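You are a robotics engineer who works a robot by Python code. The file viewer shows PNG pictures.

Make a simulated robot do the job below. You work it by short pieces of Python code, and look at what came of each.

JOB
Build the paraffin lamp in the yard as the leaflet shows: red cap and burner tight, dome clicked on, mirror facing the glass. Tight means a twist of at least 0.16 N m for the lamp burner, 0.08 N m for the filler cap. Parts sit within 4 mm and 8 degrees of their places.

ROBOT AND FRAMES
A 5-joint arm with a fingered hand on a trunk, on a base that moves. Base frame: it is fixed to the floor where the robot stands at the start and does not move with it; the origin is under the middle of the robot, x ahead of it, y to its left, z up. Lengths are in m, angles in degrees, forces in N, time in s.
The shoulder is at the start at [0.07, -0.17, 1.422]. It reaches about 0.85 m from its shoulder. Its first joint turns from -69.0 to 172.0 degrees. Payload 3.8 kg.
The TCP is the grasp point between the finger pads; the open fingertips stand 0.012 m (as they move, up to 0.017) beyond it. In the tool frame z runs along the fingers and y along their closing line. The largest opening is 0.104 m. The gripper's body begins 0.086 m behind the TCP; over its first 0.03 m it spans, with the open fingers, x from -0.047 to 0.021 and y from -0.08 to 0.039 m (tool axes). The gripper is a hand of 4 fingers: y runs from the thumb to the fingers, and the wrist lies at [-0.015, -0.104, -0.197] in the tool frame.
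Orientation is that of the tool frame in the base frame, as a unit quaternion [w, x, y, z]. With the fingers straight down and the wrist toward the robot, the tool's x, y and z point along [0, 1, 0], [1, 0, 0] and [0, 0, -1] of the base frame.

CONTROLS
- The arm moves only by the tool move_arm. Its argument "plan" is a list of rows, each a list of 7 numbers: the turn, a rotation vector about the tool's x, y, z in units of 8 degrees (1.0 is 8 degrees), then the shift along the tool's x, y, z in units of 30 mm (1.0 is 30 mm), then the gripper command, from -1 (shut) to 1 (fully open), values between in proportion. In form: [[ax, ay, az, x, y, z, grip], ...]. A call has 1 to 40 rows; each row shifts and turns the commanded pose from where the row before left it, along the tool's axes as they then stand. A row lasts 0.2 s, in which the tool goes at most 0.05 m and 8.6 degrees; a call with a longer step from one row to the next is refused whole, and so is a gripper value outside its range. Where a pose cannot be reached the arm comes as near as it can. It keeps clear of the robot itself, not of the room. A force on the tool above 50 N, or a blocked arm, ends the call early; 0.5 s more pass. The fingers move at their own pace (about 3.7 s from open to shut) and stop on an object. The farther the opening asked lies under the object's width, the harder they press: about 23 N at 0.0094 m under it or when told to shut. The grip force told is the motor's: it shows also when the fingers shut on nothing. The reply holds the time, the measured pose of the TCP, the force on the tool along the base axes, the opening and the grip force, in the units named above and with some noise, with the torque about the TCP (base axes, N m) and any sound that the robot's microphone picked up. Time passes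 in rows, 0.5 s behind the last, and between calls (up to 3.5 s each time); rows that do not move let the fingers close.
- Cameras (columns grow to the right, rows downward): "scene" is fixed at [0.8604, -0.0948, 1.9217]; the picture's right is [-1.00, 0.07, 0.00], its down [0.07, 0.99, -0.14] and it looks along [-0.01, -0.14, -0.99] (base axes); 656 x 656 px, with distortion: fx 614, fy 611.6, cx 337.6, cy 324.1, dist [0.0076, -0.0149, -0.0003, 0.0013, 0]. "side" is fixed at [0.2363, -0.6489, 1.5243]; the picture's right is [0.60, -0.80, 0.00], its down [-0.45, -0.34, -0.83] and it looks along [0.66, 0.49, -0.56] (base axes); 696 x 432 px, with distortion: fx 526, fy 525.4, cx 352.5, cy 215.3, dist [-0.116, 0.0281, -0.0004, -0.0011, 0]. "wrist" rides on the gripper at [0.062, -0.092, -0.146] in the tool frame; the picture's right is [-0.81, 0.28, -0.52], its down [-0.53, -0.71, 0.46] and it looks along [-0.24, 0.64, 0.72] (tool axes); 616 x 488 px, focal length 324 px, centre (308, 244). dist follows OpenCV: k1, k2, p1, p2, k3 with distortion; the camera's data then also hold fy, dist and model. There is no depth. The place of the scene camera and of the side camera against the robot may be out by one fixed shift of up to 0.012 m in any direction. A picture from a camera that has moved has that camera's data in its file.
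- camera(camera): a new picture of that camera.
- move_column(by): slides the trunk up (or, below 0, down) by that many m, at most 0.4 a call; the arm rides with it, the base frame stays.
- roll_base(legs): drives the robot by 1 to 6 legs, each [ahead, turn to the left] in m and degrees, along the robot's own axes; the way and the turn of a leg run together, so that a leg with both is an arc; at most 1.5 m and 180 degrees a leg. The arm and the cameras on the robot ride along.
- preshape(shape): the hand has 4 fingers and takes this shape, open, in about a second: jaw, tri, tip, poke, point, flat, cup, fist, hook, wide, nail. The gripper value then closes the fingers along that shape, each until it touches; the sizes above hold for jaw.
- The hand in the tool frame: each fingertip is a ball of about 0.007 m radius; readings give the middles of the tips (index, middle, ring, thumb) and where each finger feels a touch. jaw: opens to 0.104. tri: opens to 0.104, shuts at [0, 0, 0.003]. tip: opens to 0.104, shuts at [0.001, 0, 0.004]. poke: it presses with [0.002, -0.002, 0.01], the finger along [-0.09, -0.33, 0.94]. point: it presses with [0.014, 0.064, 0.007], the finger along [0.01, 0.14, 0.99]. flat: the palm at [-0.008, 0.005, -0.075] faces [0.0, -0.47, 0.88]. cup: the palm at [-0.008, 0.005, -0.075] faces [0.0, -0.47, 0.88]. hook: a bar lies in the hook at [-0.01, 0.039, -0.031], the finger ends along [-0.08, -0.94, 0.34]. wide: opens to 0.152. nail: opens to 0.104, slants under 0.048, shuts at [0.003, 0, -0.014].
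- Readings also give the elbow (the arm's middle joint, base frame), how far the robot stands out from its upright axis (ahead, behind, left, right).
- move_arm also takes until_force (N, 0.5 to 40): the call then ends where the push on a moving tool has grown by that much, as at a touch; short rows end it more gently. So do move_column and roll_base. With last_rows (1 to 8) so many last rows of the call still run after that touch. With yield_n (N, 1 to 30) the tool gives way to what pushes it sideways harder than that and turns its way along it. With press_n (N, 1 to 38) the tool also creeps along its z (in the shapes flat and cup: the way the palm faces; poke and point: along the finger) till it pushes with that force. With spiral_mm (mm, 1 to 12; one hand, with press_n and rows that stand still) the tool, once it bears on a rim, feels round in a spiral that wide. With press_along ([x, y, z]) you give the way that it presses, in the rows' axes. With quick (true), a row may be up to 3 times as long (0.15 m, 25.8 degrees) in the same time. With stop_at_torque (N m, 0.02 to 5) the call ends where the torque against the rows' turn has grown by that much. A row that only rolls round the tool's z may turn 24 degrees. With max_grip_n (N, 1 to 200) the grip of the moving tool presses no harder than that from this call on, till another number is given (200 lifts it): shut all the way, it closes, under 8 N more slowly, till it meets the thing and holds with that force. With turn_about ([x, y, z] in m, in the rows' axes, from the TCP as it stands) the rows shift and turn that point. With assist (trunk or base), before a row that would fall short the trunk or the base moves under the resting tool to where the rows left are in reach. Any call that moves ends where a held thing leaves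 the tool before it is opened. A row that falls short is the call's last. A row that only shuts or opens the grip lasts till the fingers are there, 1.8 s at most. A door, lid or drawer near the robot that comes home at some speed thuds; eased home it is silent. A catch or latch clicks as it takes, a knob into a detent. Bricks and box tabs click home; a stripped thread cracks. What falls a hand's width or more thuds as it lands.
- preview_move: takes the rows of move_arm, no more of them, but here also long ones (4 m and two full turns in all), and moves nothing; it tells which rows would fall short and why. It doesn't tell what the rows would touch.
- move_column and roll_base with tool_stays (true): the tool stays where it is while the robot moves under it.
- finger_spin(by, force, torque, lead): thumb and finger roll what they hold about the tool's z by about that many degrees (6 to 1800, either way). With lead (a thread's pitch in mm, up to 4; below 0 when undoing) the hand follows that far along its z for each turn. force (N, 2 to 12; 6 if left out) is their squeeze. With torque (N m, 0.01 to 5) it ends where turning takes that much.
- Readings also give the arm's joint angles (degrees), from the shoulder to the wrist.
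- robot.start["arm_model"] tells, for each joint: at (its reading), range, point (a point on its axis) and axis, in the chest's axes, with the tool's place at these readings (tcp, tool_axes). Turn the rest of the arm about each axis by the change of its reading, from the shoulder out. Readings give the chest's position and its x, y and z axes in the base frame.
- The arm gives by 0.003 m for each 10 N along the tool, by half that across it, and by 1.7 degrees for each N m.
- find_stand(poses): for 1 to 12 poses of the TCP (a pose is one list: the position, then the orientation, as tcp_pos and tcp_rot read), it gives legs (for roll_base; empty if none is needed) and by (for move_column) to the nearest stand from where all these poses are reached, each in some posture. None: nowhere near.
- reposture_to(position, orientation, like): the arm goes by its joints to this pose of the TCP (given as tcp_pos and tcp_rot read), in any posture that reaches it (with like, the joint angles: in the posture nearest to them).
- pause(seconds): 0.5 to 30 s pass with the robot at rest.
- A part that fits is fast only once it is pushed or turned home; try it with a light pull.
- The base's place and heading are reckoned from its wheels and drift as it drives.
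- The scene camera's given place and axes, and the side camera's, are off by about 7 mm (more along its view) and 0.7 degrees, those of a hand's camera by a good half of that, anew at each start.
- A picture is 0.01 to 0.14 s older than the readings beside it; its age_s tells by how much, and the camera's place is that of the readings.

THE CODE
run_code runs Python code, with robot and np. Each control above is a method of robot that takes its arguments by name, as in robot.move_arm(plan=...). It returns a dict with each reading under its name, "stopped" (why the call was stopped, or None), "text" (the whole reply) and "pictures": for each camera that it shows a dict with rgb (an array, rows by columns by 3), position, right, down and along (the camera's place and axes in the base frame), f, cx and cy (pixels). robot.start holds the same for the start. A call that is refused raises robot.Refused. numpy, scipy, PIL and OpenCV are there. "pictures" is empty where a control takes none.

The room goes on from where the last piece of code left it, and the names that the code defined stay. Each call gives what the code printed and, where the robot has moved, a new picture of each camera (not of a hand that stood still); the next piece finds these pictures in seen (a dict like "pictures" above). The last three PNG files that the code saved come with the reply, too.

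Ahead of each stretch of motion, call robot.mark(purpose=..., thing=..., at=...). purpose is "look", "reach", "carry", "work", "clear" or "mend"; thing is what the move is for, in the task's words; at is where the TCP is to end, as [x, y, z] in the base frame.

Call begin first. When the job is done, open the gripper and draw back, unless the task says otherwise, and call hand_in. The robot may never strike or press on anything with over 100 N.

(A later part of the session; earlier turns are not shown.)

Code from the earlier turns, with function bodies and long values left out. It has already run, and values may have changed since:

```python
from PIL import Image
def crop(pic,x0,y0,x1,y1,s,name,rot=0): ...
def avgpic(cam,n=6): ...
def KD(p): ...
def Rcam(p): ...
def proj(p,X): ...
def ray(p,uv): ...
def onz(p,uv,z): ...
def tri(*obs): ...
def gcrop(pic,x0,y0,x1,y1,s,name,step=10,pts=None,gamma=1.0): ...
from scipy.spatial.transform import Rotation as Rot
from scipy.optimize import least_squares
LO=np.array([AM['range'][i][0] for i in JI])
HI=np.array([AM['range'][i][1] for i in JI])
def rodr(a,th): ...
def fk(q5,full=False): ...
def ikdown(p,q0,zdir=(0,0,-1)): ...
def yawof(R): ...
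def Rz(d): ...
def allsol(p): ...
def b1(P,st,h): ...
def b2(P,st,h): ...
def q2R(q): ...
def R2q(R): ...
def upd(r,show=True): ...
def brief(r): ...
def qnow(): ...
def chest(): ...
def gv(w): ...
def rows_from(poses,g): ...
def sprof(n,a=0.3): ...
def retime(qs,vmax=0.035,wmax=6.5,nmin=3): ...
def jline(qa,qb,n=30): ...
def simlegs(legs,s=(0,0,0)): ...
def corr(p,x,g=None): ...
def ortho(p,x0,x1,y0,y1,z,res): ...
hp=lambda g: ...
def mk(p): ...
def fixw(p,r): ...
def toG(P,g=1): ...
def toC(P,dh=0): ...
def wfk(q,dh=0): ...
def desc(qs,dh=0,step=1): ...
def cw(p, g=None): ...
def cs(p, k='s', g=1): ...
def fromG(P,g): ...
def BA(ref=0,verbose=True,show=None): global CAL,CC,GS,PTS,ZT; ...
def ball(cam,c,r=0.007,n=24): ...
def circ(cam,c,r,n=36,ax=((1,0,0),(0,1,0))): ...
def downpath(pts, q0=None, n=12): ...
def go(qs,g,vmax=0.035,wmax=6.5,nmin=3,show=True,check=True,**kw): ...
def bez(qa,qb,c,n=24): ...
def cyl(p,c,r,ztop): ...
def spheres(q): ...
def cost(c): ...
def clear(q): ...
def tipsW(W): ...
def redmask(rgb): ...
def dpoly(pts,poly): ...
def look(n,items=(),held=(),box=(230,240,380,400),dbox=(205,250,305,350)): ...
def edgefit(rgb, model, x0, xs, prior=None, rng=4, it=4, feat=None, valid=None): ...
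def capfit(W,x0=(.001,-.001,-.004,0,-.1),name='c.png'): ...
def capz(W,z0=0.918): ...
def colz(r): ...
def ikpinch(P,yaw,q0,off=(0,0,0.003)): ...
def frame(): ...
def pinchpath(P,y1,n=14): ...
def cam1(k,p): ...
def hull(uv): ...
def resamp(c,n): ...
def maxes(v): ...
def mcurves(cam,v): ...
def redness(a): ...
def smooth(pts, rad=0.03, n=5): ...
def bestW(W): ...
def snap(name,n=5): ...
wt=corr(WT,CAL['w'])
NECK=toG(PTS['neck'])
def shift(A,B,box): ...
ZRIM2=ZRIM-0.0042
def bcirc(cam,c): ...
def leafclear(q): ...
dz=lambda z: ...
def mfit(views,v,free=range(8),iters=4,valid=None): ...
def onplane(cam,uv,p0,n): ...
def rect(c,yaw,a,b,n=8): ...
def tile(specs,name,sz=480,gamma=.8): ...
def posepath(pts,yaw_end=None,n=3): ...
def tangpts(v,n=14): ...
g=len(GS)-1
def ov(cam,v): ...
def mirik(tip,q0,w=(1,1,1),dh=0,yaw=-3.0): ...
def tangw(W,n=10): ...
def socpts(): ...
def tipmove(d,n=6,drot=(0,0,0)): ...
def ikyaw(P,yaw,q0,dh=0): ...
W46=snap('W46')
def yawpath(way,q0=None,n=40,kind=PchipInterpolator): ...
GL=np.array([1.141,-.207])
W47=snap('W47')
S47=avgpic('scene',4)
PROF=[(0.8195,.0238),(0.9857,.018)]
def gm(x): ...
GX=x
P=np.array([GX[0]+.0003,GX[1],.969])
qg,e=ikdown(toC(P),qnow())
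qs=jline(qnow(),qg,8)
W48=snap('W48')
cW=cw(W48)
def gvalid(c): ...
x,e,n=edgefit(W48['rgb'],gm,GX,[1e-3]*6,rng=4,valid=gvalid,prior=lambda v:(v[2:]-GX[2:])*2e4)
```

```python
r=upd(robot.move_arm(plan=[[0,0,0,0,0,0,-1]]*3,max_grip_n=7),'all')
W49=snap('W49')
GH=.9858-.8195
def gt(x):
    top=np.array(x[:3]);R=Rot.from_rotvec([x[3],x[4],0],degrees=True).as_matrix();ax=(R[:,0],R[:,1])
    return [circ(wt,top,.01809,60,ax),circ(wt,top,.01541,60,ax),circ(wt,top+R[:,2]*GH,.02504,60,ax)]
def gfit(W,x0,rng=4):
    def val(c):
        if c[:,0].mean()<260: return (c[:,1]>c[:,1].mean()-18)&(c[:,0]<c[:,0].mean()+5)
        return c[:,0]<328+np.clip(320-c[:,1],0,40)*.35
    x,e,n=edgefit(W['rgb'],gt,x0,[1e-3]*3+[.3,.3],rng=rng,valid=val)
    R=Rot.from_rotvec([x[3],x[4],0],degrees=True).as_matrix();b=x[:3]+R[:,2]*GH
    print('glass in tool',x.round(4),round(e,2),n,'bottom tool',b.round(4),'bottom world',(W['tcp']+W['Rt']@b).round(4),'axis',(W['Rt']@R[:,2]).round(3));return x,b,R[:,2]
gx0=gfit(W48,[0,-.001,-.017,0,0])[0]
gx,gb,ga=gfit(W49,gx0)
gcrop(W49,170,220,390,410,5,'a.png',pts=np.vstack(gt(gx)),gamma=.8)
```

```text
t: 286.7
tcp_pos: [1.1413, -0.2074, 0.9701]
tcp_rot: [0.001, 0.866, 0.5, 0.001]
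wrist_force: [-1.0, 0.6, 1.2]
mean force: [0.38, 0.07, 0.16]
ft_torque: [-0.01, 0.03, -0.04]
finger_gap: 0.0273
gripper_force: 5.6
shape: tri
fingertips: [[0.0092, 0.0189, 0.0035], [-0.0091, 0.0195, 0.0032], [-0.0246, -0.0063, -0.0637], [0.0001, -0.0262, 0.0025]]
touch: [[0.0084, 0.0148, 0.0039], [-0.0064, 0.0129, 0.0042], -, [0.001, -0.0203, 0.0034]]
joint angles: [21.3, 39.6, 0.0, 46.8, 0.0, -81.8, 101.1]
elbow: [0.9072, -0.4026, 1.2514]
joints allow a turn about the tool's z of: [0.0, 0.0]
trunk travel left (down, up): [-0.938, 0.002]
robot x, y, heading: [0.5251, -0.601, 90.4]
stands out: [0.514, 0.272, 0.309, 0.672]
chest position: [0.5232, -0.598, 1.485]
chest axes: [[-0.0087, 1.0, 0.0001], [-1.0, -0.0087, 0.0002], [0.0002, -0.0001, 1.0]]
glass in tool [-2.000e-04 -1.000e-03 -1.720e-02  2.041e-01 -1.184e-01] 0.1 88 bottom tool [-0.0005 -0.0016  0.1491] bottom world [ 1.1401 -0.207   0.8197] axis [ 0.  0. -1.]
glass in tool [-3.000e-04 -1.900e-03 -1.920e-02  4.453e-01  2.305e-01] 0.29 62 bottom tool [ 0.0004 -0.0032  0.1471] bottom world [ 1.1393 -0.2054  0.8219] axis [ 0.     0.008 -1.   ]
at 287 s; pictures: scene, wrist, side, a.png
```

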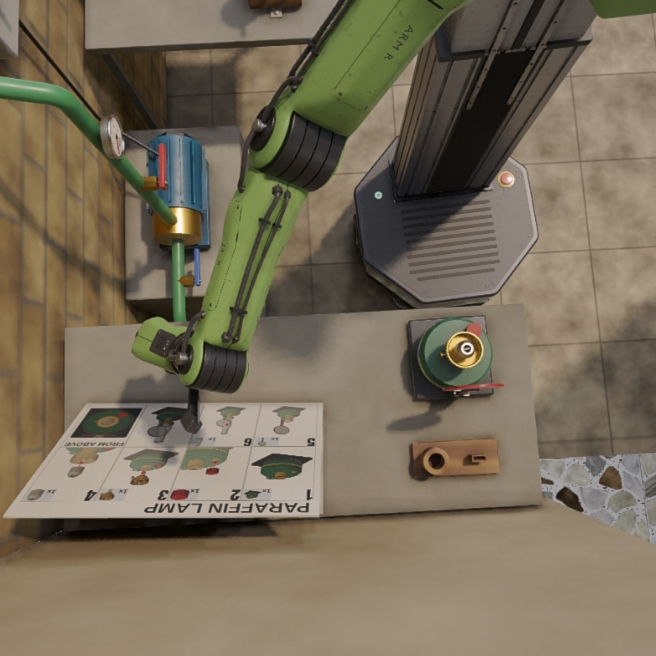

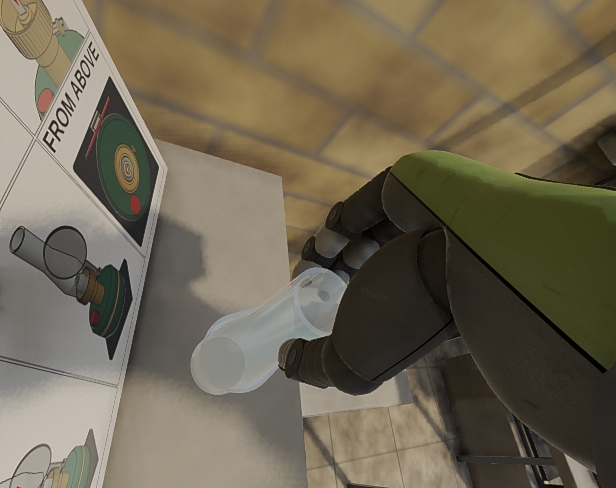

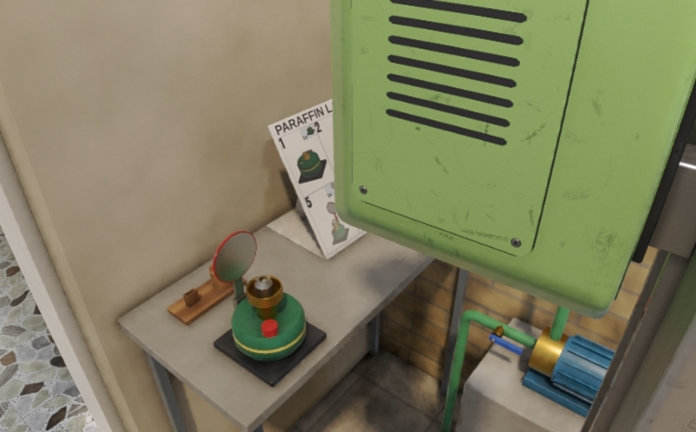

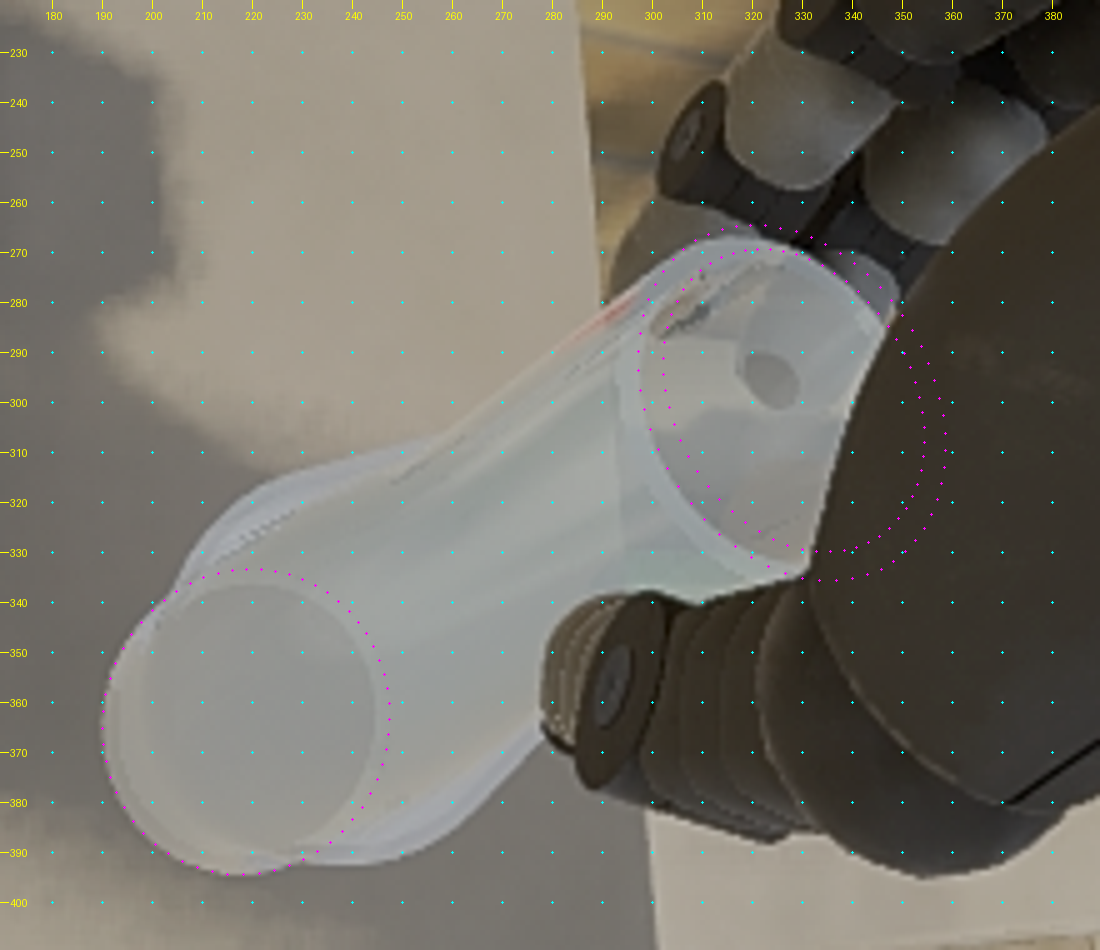

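```python
gx,gb,ga=gfit(W49,[0.0004,-.0027,-.0172,0.1,0],rng=2)
robot.mark(purpose="carry",thing="glass",at=[0.684,-0.162,1.087])
T=wfk(qnow())[0]
qs=yawpath([(T[0]-.003,T[1],T[2]+.016,-33)],n=6);desc(qs,step=5)
r=go(qs,-1,vmax=.008,show='all')
W50=snap('W50')
gx,gb,ga=gfit(W50,gx,rng=2)
gcrop(W50,170,220,390,410,5,'a.png',pts=np.vstack(gt(gx)),gamma=.8)
```

```text
glass in tool [ 0.0006 -0.003  -0.0171 -0.0759 -0.178 ] 0.17 88 bottom tool [ 1.000e-04 -2.700e-03  1.492e-01] bottom world [ 1.1396 -0.2059  0.8198] axis [ 0.005 -0.003 -1.   ]
[ 1.141 -0.208  0.969] yaw -30.0 z [ 0.  0. -1.] q [ 21.  40.  47. -82. 101.] elb [ 0.91 -0.4   1.25] wr [ 1.04 -0.17  1.17] cam [ 1.09 -0.11  1.12]
[ 1.138 -0.208  0.985] yaw -33.0 z [ 0.01 -0.01 -1.  ] q [ 22.  40.  49. -87. 103.] elb [ 0.91 -0.4   1.26] wr [ 1.04 -0.16  1.18] cam [ 1.09 -0.1   1.13]
t: 287.9
tcp_pos: [1.1389, -0.2061, 0.9832]
tcp_rot: [0.008, 0.878, 0.478, -0.001]
wrist_force: [-0.5, -0.5, -0.7]
ft_torque: [0.01, 0.0, 0.02]
finger_gap: 0.0277
gripper_force: 6.5
shape: tri
fingertips: [[0.0092, 0.0189, 0.0035], [-0.0091, 0.0195, 0.0032], [-0.0248, -0.0042, -0.0669], [0.0001, -0.0262, 0.0025]]
touch: [[0.008, 0.0137, 0.0039], [-0.0069, 0.013, 0.0044], -, [0.001, -0.0199, 0.0028]]
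joint angles: [22.2, 40.1, 0.0, 48.7, 0.0, -86.8, 102.2]
elbow: [0.9082, -0.4017, 1.2575]
joints allow a turn about the tool's z of: [0.0, 0.0]
trunk travel left (down, up): [-0.938, 0.002]
robot x, y, heading: [0.5251, -0.601, 90.4]
stands out: [0.52, 0.272, 0.309, 0.668]
chest position: [0.5235, -0.5976, 1.4849]
chest axes: [[-0.0086, 1.0, -0.0002], [-1.0, -0.0086, 0.0005], [0.0005, 0.0002, 1.0]]
glass in tool [ 0.0006 -0.0031 -0.0169 -0.0319 -0.577 ] 0.12 85 bottom tool [-0.0011 -0.003   0.1494] bottom world [ 1.1366 -0.2089  0.8352] axis [ 0.001 -0.027 -1.   ]
at 288 s; pictures: scene, wrist, side, a.png
```

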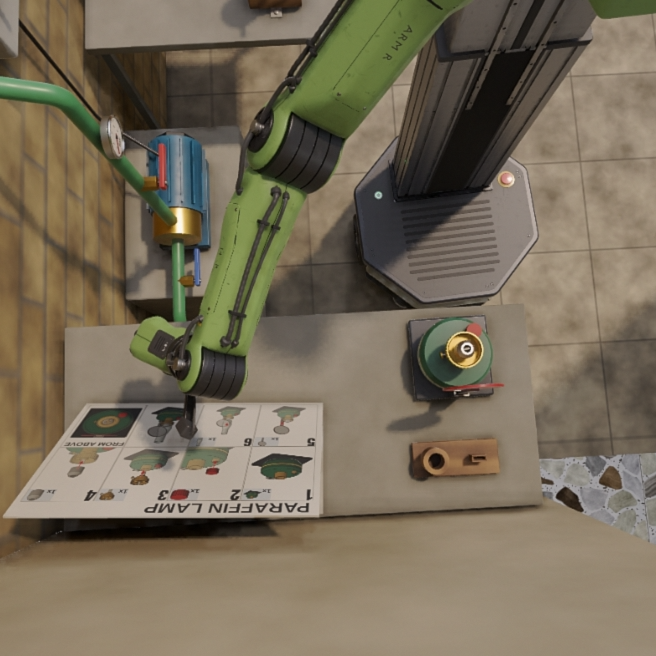

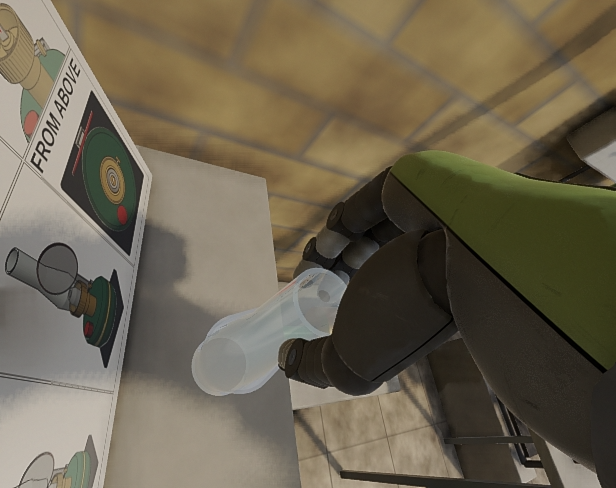

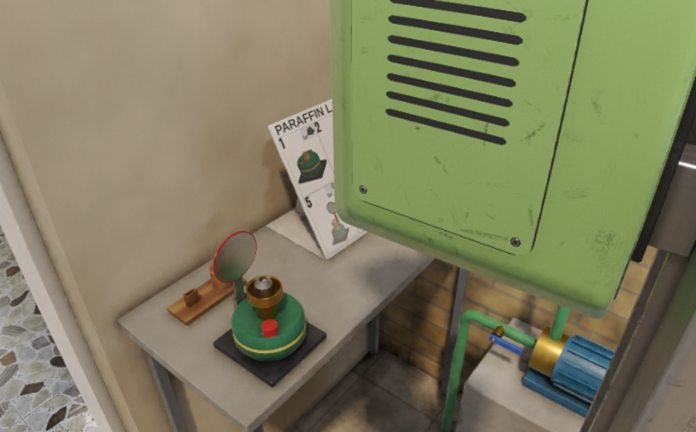

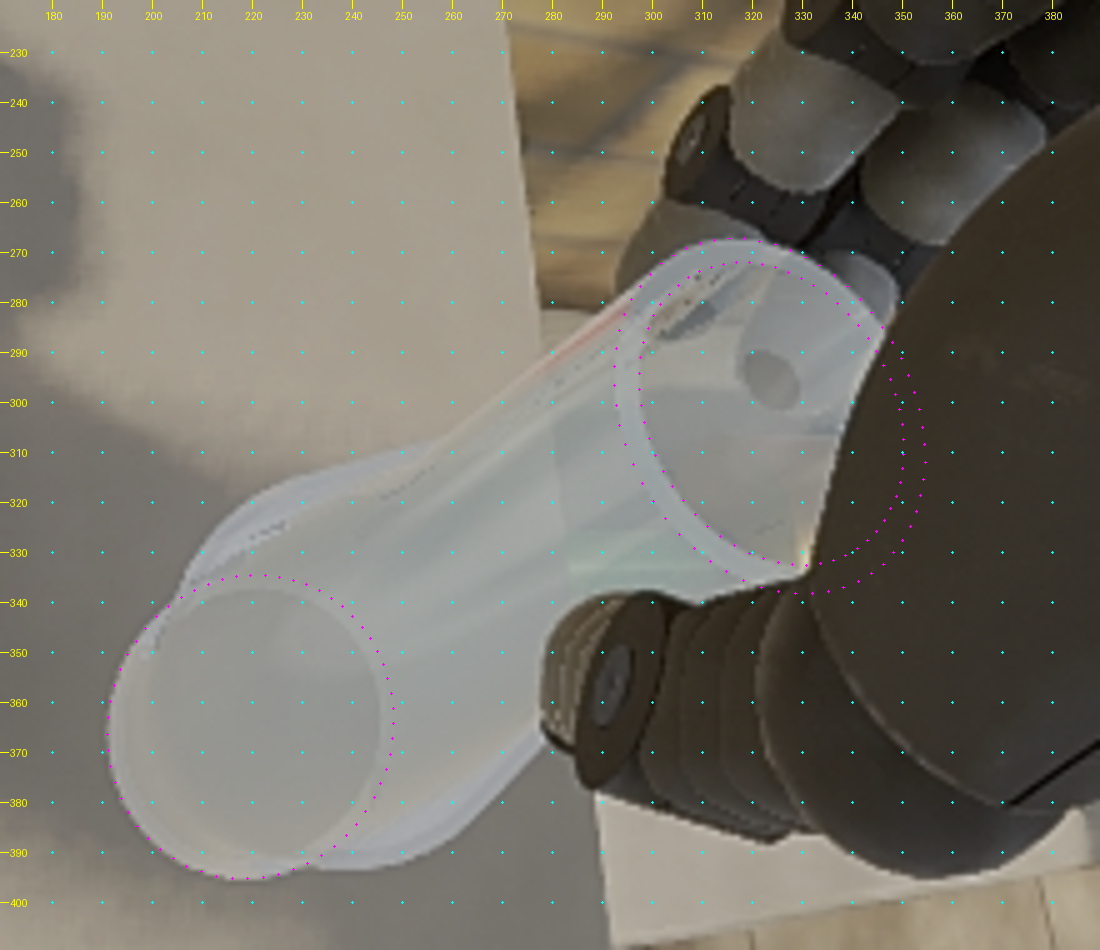

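```python
def glassik(bot,q0,axis=(0,0,-1)):
    def f(q):
        T,R,_=wfk(q);return np.r_[(T+R@gb-bot)*1000,(R@ga-np.array(axis))*100]
    s=least_squares(f,q0,bounds=(LO,HI));assert np.linalg.norm(s.fun)<.1,s.fun;return s.x
qe=glassik(np.array([NECK[0],NECK[1],.984]),np.array([-3,2,130,-95,3.]));Te,Re,_=wfk(qe);print(qe,Te,yawof(Re),NECK)
qs=yawpath([(1.1,-.208,.995,-24),(1.05,-.206,1.003,-11),(1.0,-.203,1.015,4),(.95,-.198,1.037,20),(.9,-.192,1.067,34),(.85,-.185,1.102,46),(.8,-.177,1.129,58),(.75,-.169,1.139,71),(*Te,yawof(Re))])
qs=list(np.array(qs)+np.outer(np.linspace(0,1,len(qs))**3,qe-qs[-1]))
desc(qs,step=3)
for q in qs[::3]:
    T,R,_=wfk(q);print((T+R@gb).round(3),end=' ')
qq=retime(qs,.025,5);print(len(qq),np.abs(np.diff(qq,axis=0)).max(0))
print(robot.preview_move(plan=rows_from([fk(q) for q in qq],-1))['text'])
```

```text
[  2.40628146   2.1860771  133.63119803 -99.12376337   4.62765343] [ 0.68469157 -0.16055263  1.13336333] 86.71352738175065 [ 0.68412801 -0.1636376   0.91990788]
[ 1.139 -0.207  0.985] yaw -32.9 z [ 0.01 -0.02 -1.  ] q [ 22.  40.  49. -87. 102.] elb [ 0.91 -0.4   1.26] wr [ 1.04 -0.16  1.18] cam [ 1.09 -0.1   1.13]
[ 1.102 -0.208  0.994] yaw -24.6 z [ 0.04 -0.03 -1.  ] q [ 13.  40.  67. -93. 101.] elb [ 0.91 -0.44  1.24] wr [ 0.99 -0.17  1.19] cam [ 1.04 -0.11  1.14]
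[ 1.065 -0.207  1.   ] yaw -15.1 z [ 0.04 -0.02 -1.  ] q [  6.  39.  80. -95.  98.] elb [ 0.91 -0.47  1.23] wr [ 0.95 -0.19  1.19] cam [ 0.99 -0.12  1.14]
[ 1.028 -0.205  1.008] yaw -4.5 z [ 0.03 -0.01 -1.  ] q [  0.  39.  91. -95.  93.] elb [ 0.9  -0.49  1.22] wr [ 0.92 -0.21  1.2 ] cam [ 0.94 -0.13  1.15]
[ 0.992 -0.202  1.018] yaw 6.7 z [ 0.02 -0.   -1.  ] q [ -4.  38. 100. -93.  87.] elb [ 0.9  -0.51  1.22] wr [ 0.89 -0.23  1.21] cam [ 0.89 -0.15  1.16]
[ 0.957 -0.199  1.033] yaw 17.9 z [ 0.01 -0.   -1.  ] q [ -6.  37. 108. -93.  80.] elb [ 0.9  -0.53  1.21] wr [ 0.86 -0.24  1.23] cam [ 0.85 -0.17  1.18]
[ 0.924 -0.195  1.052] yaw 27.5 z [ 0.02  0.   -1.  ] q [ -8.  36. 115. -93.  73.] elb [ 0.89 -0.53  1.21] wr [ 0.84 -0.26  1.25] cam [ 0.81 -0.18  1.2 ]
[ 0.892 -0.191  1.072] yaw 35.9 z [ 0.02  0.   -1.  ] q [ -8.  34. 121. -94.  65.] elb [ 0.88 -0.53  1.2 ] wr [ 0.81 -0.26  1.27] cam [ 0.78 -0.2   1.22]
[ 0.862 -0.187  1.094] yaw 43.2 z [ 0.02  0.   -1.  ] q [ -6.  32. 126. -97.  57.] elb [ 0.87 -0.53  1.19] wr [ 0.79 -0.27  1.29] cam [ 0.75 -0.21  1.24]
[ 0.83  -0.182  1.115] yaw 50.8 z [ 0.02  0.   -1.  ] q [  -4.   28.  130. -100.   48.] elb [ 0.85 -0.52  1.18] wr [ 0.77 -0.27  1.31] cam [ 0.72 -0.21  1.26]
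[ 0.796 -0.176  1.13 ] yaw 58.9 z [ 0.01  0.   -1.  ] q [  -1.   22.  133. -102.   38.] elb [ 0.82 -0.5   1.17] wr [ 0.75 -0.27  1.33] cam [ 0.69 -0.22  1.28]
[ 0.759 -0.17   1.138] yaw 68.6 z [ 0.01  0.   -1.  ] q [   1.   16.  135. -102.   26.] elb [ 0.78 -0.49  1.16] wr [ 0.73 -0.27  1.34] cam [ 0.67 -0.23  1.28]
[ 0.722 -0.165  1.138] yaw 77.8 z [ 0.  0. -1.] q [   2.    9.  135. -101.   15.] elb [ 0.75 -0.49  1.15] wr [ 0.71 -0.27  1.34] cam [ 0.64 -0.24  1.28]
[ 0.685 -0.161  1.133] yaw 86.7 z [-0.01  0.   -1.  ] q [  2.   2. 134. -99.   5.] elb [ 0.7  -0.48  1.15] wr [ 0.7  -0.27  1.33] cam [ 0.62 -0.25  1.28]
[ 1.137 -0.209  0.835] [ 1.105 -0.212  0.845] [ 1.068 -0.21   0.851] [ 1.029 -0.207  0.858] [ 0.991 -0.204  0.868] [ 0.957 -0.201  0.884] [ 0.924 -0.197  0.902] [ 0.893 -0.193  0.923] [ 0.863 -0.189  0.945] [ 0.831 -0.185  0.965] [ 0.797 -0.179  0.981] [ 0.761 -0.174  0.989] [ 0.723 -0.168  0.989] [ 0.684 -0.164  0.984] 29 [4.2457494  3.61142704 8.14958577 2.49985037 5.87122013]
every row is in reach
fingertips at the last pose, as now bent (base frame): [[0.677, -0.14, 1.129], [0.695, -0.141, 1.128], [0.711, -0.165, 1.198], [0.684, -0.185, 1.129]]
at 288 s; pictures: scene, wrist, side
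```

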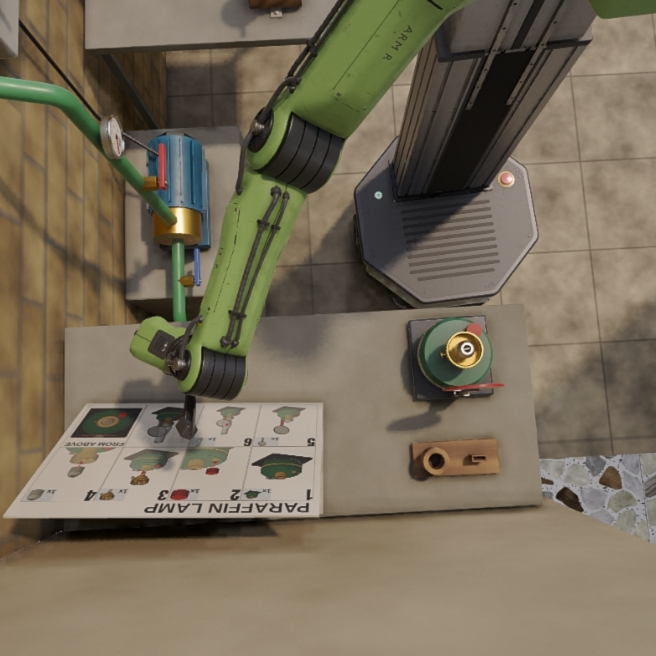

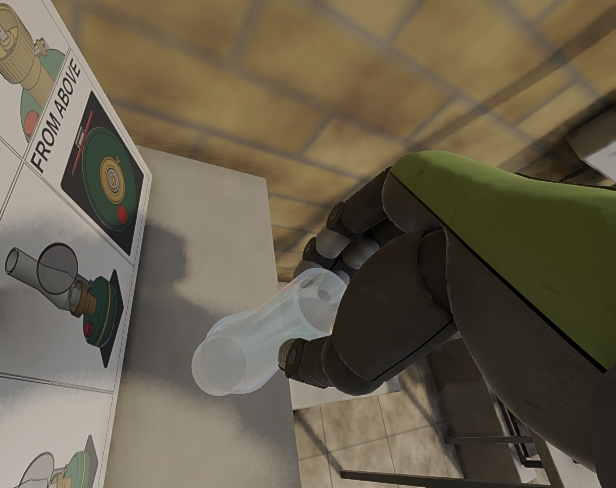

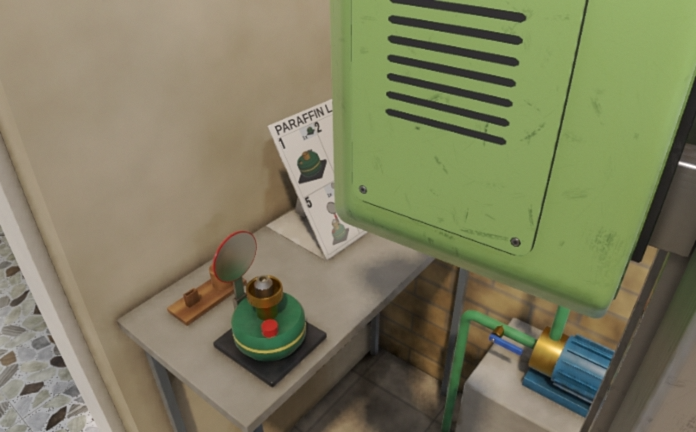

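```python
r=go(qs,-1,vmax=.025,wmax=5,show='all')
W51=snap('W51');D51=avgpic('side',6);cW=cw(W51);cD=cs(D51,'d',g)
gx1,gb1,ga1=gfit(W51,gx,rng=2)
N2=np.array(NECK[:2])
gcrop(W51,160,300,290,420,8,'a.png',pts=np.vstack(gt(gx1)+[circ(cW,[*N2,ZRIM2],.0285,60)]),gamma=.8)
bw=W51['tcp']+W51['Rt']@gb1
gcrop(D51,225,240,305,320,12,'b.png',pts=np.vstack([circ(cD,bw,.025,40),circ(cD,[*N2,ZRIM2],.0285,40)]),gamma=.8)
```

```text
t: 293.9
tcp_pos: [0.6854, -0.1604, 1.1316]
tcp_rot: [-0.004, 0.028, 1.0, 0.002]
wrist_force: [0.0, -0.9, -1.8]
ft_torque: [0.0, 0.0, 0.0]
finger_gap: 0.0273
gripper_force: 6.9
shape: tri
fingertips: [[0.0092, 0.0189, 0.0035], [-0.0091, 0.0195, 0.0032], [-0.0248, -0.0042, -0.0669], [0.0001, -0.0262, 0.0025]]
touch: [[0.0071, 0.0135, 0.0041], [-0.0072, 0.0131, 0.0038], -, [0.0013, -0.021, 0.0032]]
joint angles: [2.1, 2.3, 0.0, 133.3, 0.0, -98.3, 4.5]
elbow: [0.7047, -0.4856, 1.1478]
joints allow a turn about the tool's z of: [0.0, 0.0]
trunk travel left (down, up): [-0.938, 0.002]
robot x, y, heading: [0.5251, -0.601, 90.4]
stands out: [0.495, 0.272, 0.309, 0.309]
chest position: [0.523, -0.5978, 1.4849]
chest axes: [[-0.0086, 1.0, -0.0001], [-1.0, -0.0086, 0.0001], [0.0001, 0.0001, 1.0]]
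glass in tool [-0.0003 -0.0025 -0.0163  0.1668  0.0815] 0.12 89 bottom tool [-1.0e-04 -3.0e-03  1.5e-01] bottom world [ 0.6841 -0.1622  0.9817] axis [-0.009  0.002 -1.   ]
at 294 s; pictures: scene, wrist, side, a.png, b.png
```

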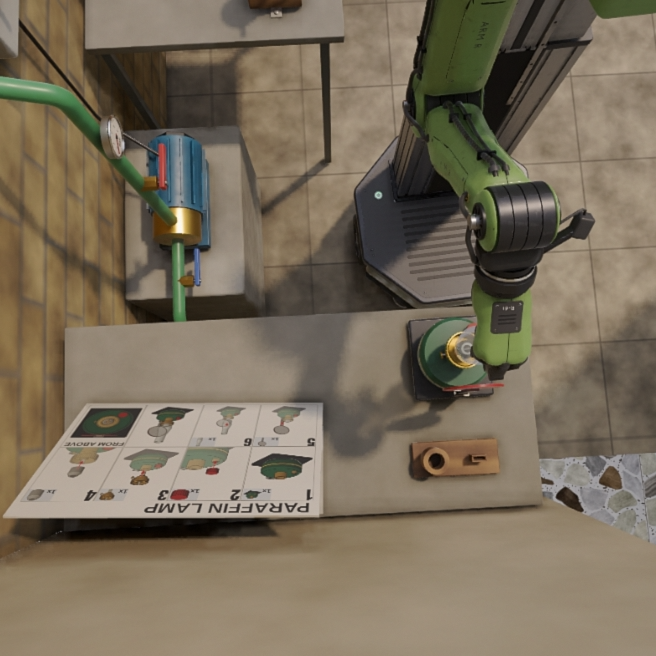

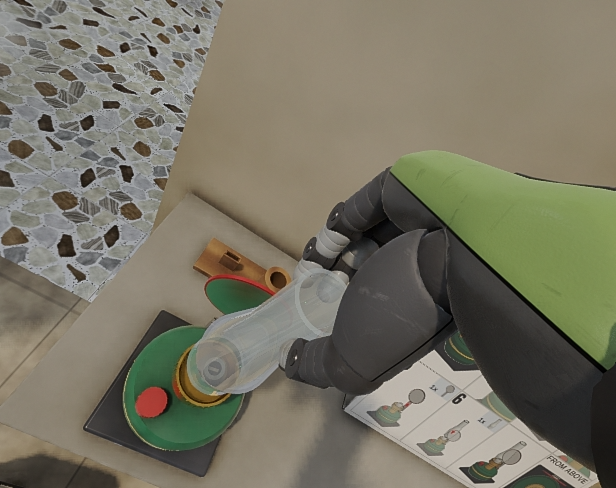

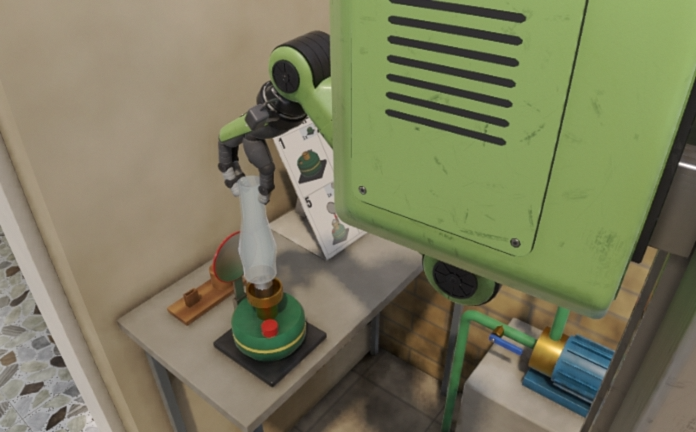

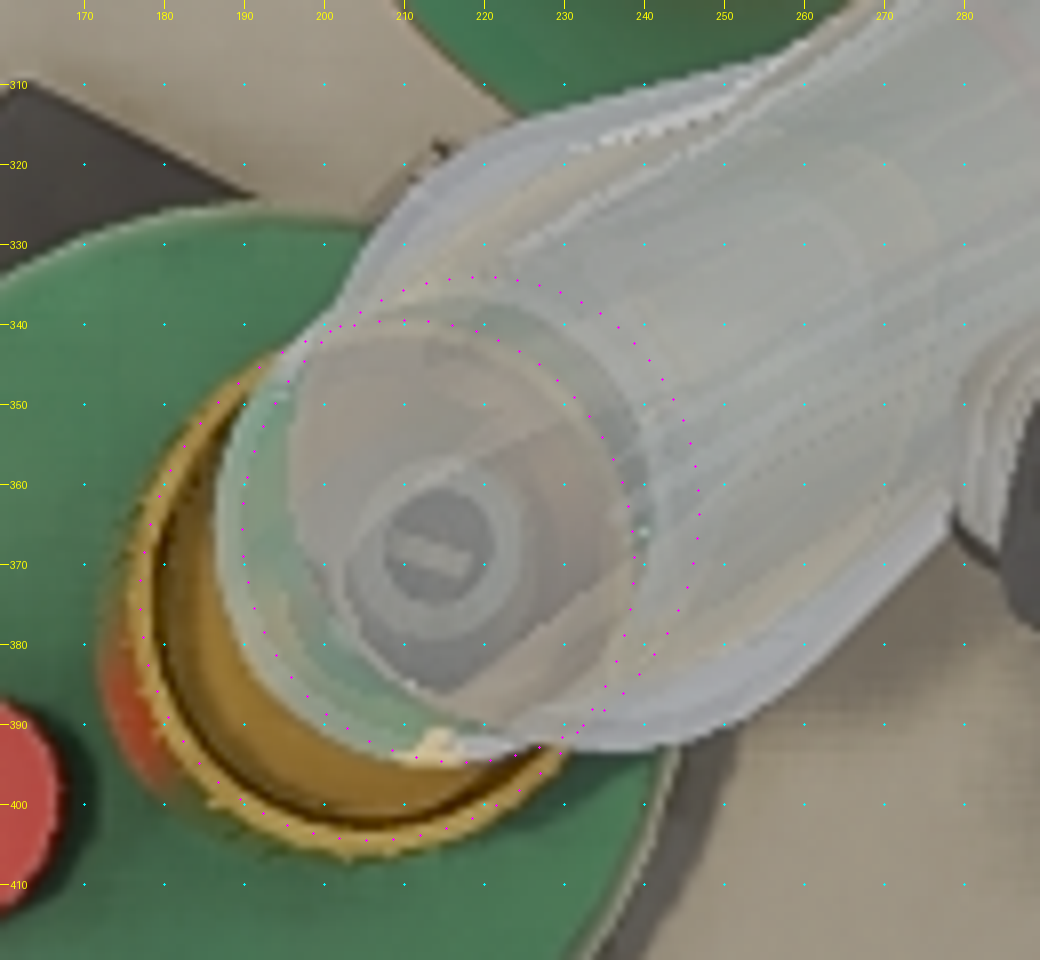

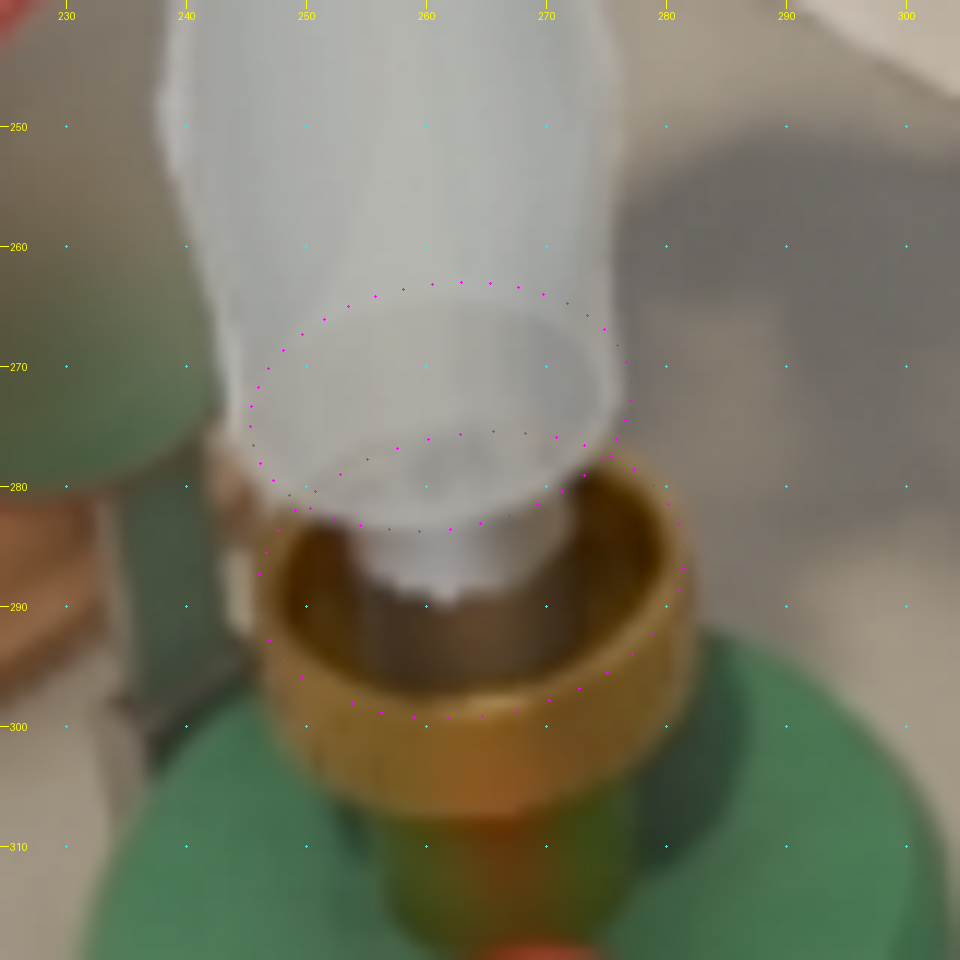

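```python
x0=gx1.copy();x0[4]+=1.1;x0[3]-=.2
gx1,gb1,ga1=gfit(W51,x0,rng=2)
def galfit(W,x0,val,prior=None):
    c_=cw(W)
    x,e,n=edgefit(W['rgb'],lambda x:[circ(c_,[x[0],x[1],ZRIM2],x[2],90),circ(c_,[x[0],x[1],ZRIM2],x[3],90)],x0,[1e-3]*4,rng=1.6,valid=val,prior=prior);print('gallery',x.round(4),round(e,2),n);return x
ga46=galfit(W46,[.6840,-.1632,.0295,.0272],lambda c:(c[:,1]<484))
def outside(W,gx_,gb_):
    cc=proj(wt,gb_)[0];return lambda c:(np.linalg.norm(c-cc,axis=1)>32.5)&(c[:,0]<226)&(c[:,1]>345)
ga51=galfit(W51,[.6838,-.1645,ga46[2],ga46[3]],outside(W51,gx1,gb1),prior=lambda v:(v[2:]-ga46[2:])*2e4)
bw=W51['tcp']+W51['Rt']@gb1;print('offset',bw[:2]-ga51[:2])
gcrop(W51,160,300,290,420,8,'a.png',pts=np.vstack(gt(gx1)+[circ(cW,[*ga51[:2],ZRIM2],r_,60) for r_ in ga51[2:]]+[circ(cW,[*ga51[:2],.9705],.0058,20)]),gamma=.8)
gcrop(D51,225,240,305,320,12,'b.png',pts=np.vstack([circ(cD,bw,.025,40)]+[circ(cD,[*ga51[:2],ZRIM2],r_,40) for r_ in ga51[2:]]),gamma=.8)
gcrop(W46,140,385,260,488,9,'c.png',pts=np.vstack([circ(cw(W46),[*ga46[:2],ZRIM2],r_,60) for r_ in ga46[2:]]),gamma=.8)
```

```text
glass in tool [-1.000e-04 -2.800e-03 -1.670e-02  5.690e-01  9.464e-01] 0.19 91 bottom tool [ 0.0026 -0.0045  0.1495] bottom world [ 0.6813 -0.1635  0.9821] axis [-0.025 -0.004 -1.   ]
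gallery [ 0.684  -0.1638  0.0292  0.027 ] 0.1 131
gallery [ 0.684  -0.1642  0.0292  0.027 ] 0.1 81
offset [-0.00266805  0.00068078]
at 294 s; pictures: a.png, b.png, c.png
```

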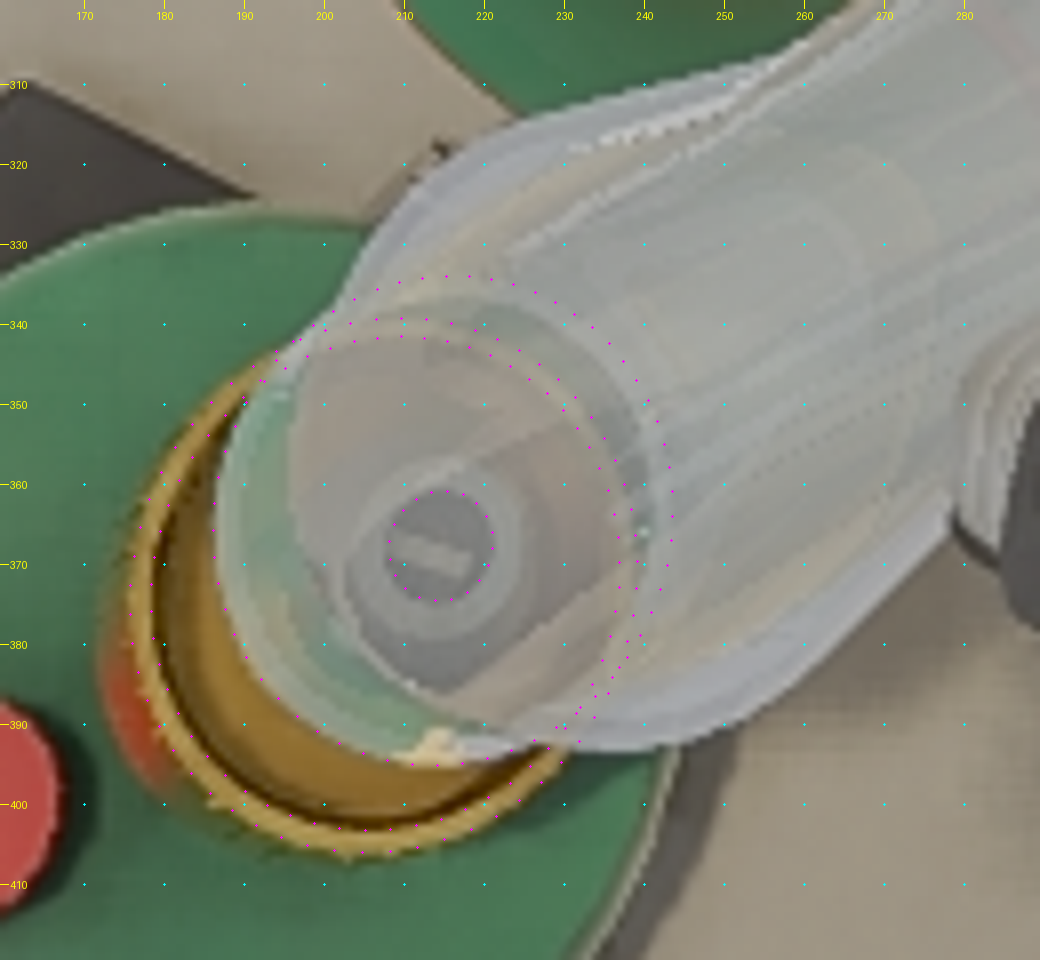

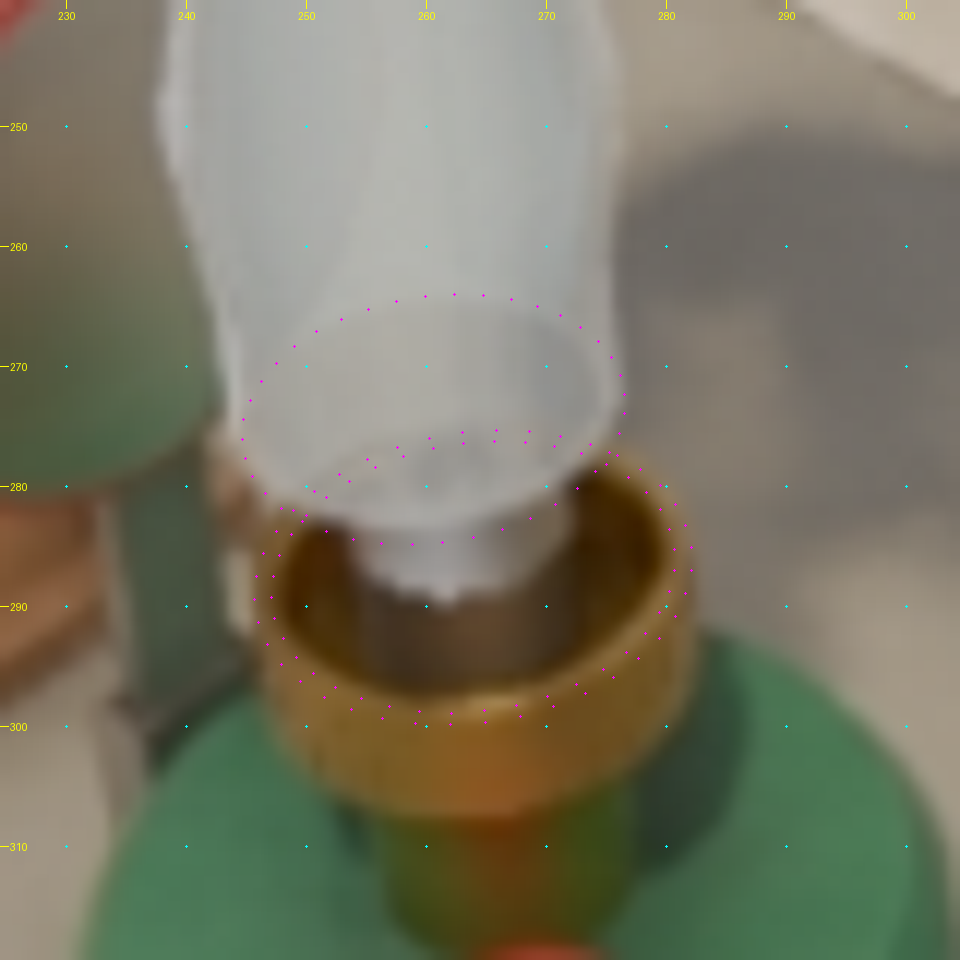

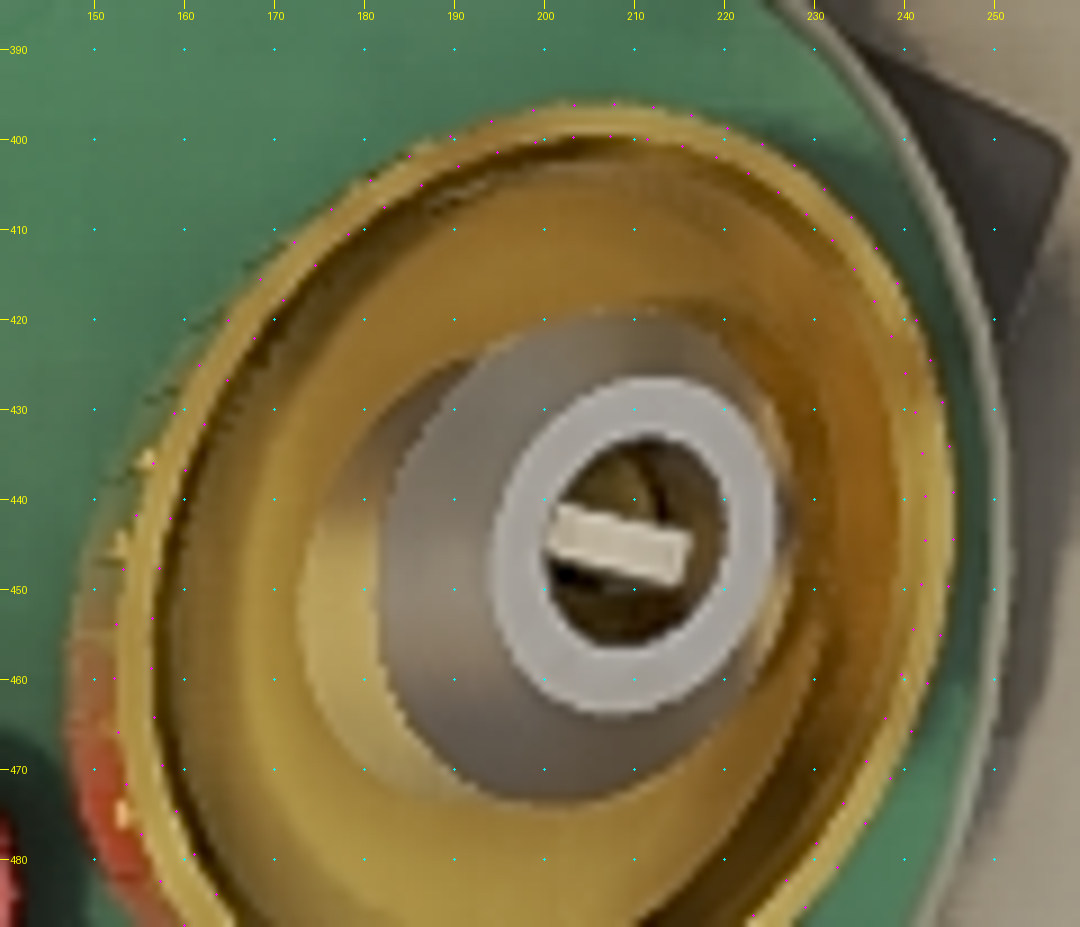

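```python
gx,gb,ga=gx1,gb1,ga1
q0=qnow();T,R,_=wfk(q0);b0=T+R@gb;d=np.array([*ga51[:2],.958])-bw;print(d,R@ga,W51['Rt']@ga)
axw=R@ga+(np.array([0,0,-1.])-W51['Rt']@ga);axw/=np.linalg.norm(axw)
qe=glassik(b0+d,q0,axw);print(qe,yawof(wfk(qe)[1]))
r=go(jline(q0,qe,8),-1,vmax=.008,show='all')
W52=snap('W52');D52=avgpic('side',6);cW=cw(W52);cD=cs(D52,'d',g)
gx1,gb1,ga1=gfit(W52,gx,rng=2)
ga52=galfit(W52,ga51,outside(W52,gx1,gb1),prior=lambda v:(v[2:]-ga46[2:])*2e4)
bw=W52['tcp']+W52['Rt']@gb1;print('offset',bw[:2]-ga52[:2])
gcrop(W52,165,305,285,415,9,'a.png',pts=np.vstack(gt(gx1)+[circ(cW,[*ga52[:2],ZRIM2],r_,60) for r_ in ga52[2:]]+[circ(cW,[*ga52[:2],.9705],.0058,20)]),gamma=.8)
gcrop(D52,230,255,300,320,14,'b.png',pts=np.vstack([circ(cD,bw,.025,40)]+[circ(cD,[*ga52[:2],ZRIM2],r_,40) for r_ in ga52[2:]]),gamma=.8)
```

```text
[ 0.00266805 -0.00068078 -0.0241002 ] [-0.02381562 -0.00579795 -0.99969956] [-0.02491201 -0.00390214 -0.99968203]
[ -0.99140761   1.78986497 130.77238157 -92.34524698   1.31600838] 89.4976911304518
t: 295.2
tcp_pos: [0.6846, -0.1605, 1.1084]
tcp_rot: [0.005, 0.009, 1.0, 0.005]
wrist_force: [-0.4, 0.3, -0.1]
ft_torque: [-0.01, 0.0, 0.02]
finger_gap: 0.0273
gripper_force: 7.1
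shape: tri
fingertips: [[0.0092, 0.0189, 0.0035], [-0.0091, 0.0195, 0.0032], [-0.0248, -0.0042, -0.0669], [0.0001, -0.0262, 0.0025]]
touch: [[0.0074, 0.0144, 0.004], [-0.0073, 0.0125, 0.0038], -, [0.0014, -0.0191, 0.0036]]
joint angles: [-1.0, 1.8, 0.0, 130.9, 0.0, -92.3, 1.9]
elbow: [0.7043, -0.5029, 1.1468]
joints allow a turn about the tool's z of: [0.0, 0.0]
trunk travel left (down, up): [-0.938, 0.002]
robot x, y, heading: [0.5251, -0.601, 90.4]
stands out: [0.494, 0.272, 0.309, 0.309]
chest position: [0.5231, -0.5977, 1.4849]
chest axes: [[-0.0086, 1.0, -0.0002], [-1.0, -0.0086, 0.0002], [0.0002, 0.0002, 1.0]]
glass in tool [-1.000e-04 -2.800e-03 -1.680e-02  5.590e-01  9.142e-01] 0.2 91 bottom tool [ 0.0026 -0.0044  0.1495] bottom world [ 0.6832 -0.1633  0.9591] axis [-0.005  0.003 -1.   ]
gallery [ 0.6845 -0.1637  0.0292  0.027 ] 0.1 67
offset [-0.00121395  0.00034913]
at 295 s; pictures: scene, wrist, side, a.png, b.png
```

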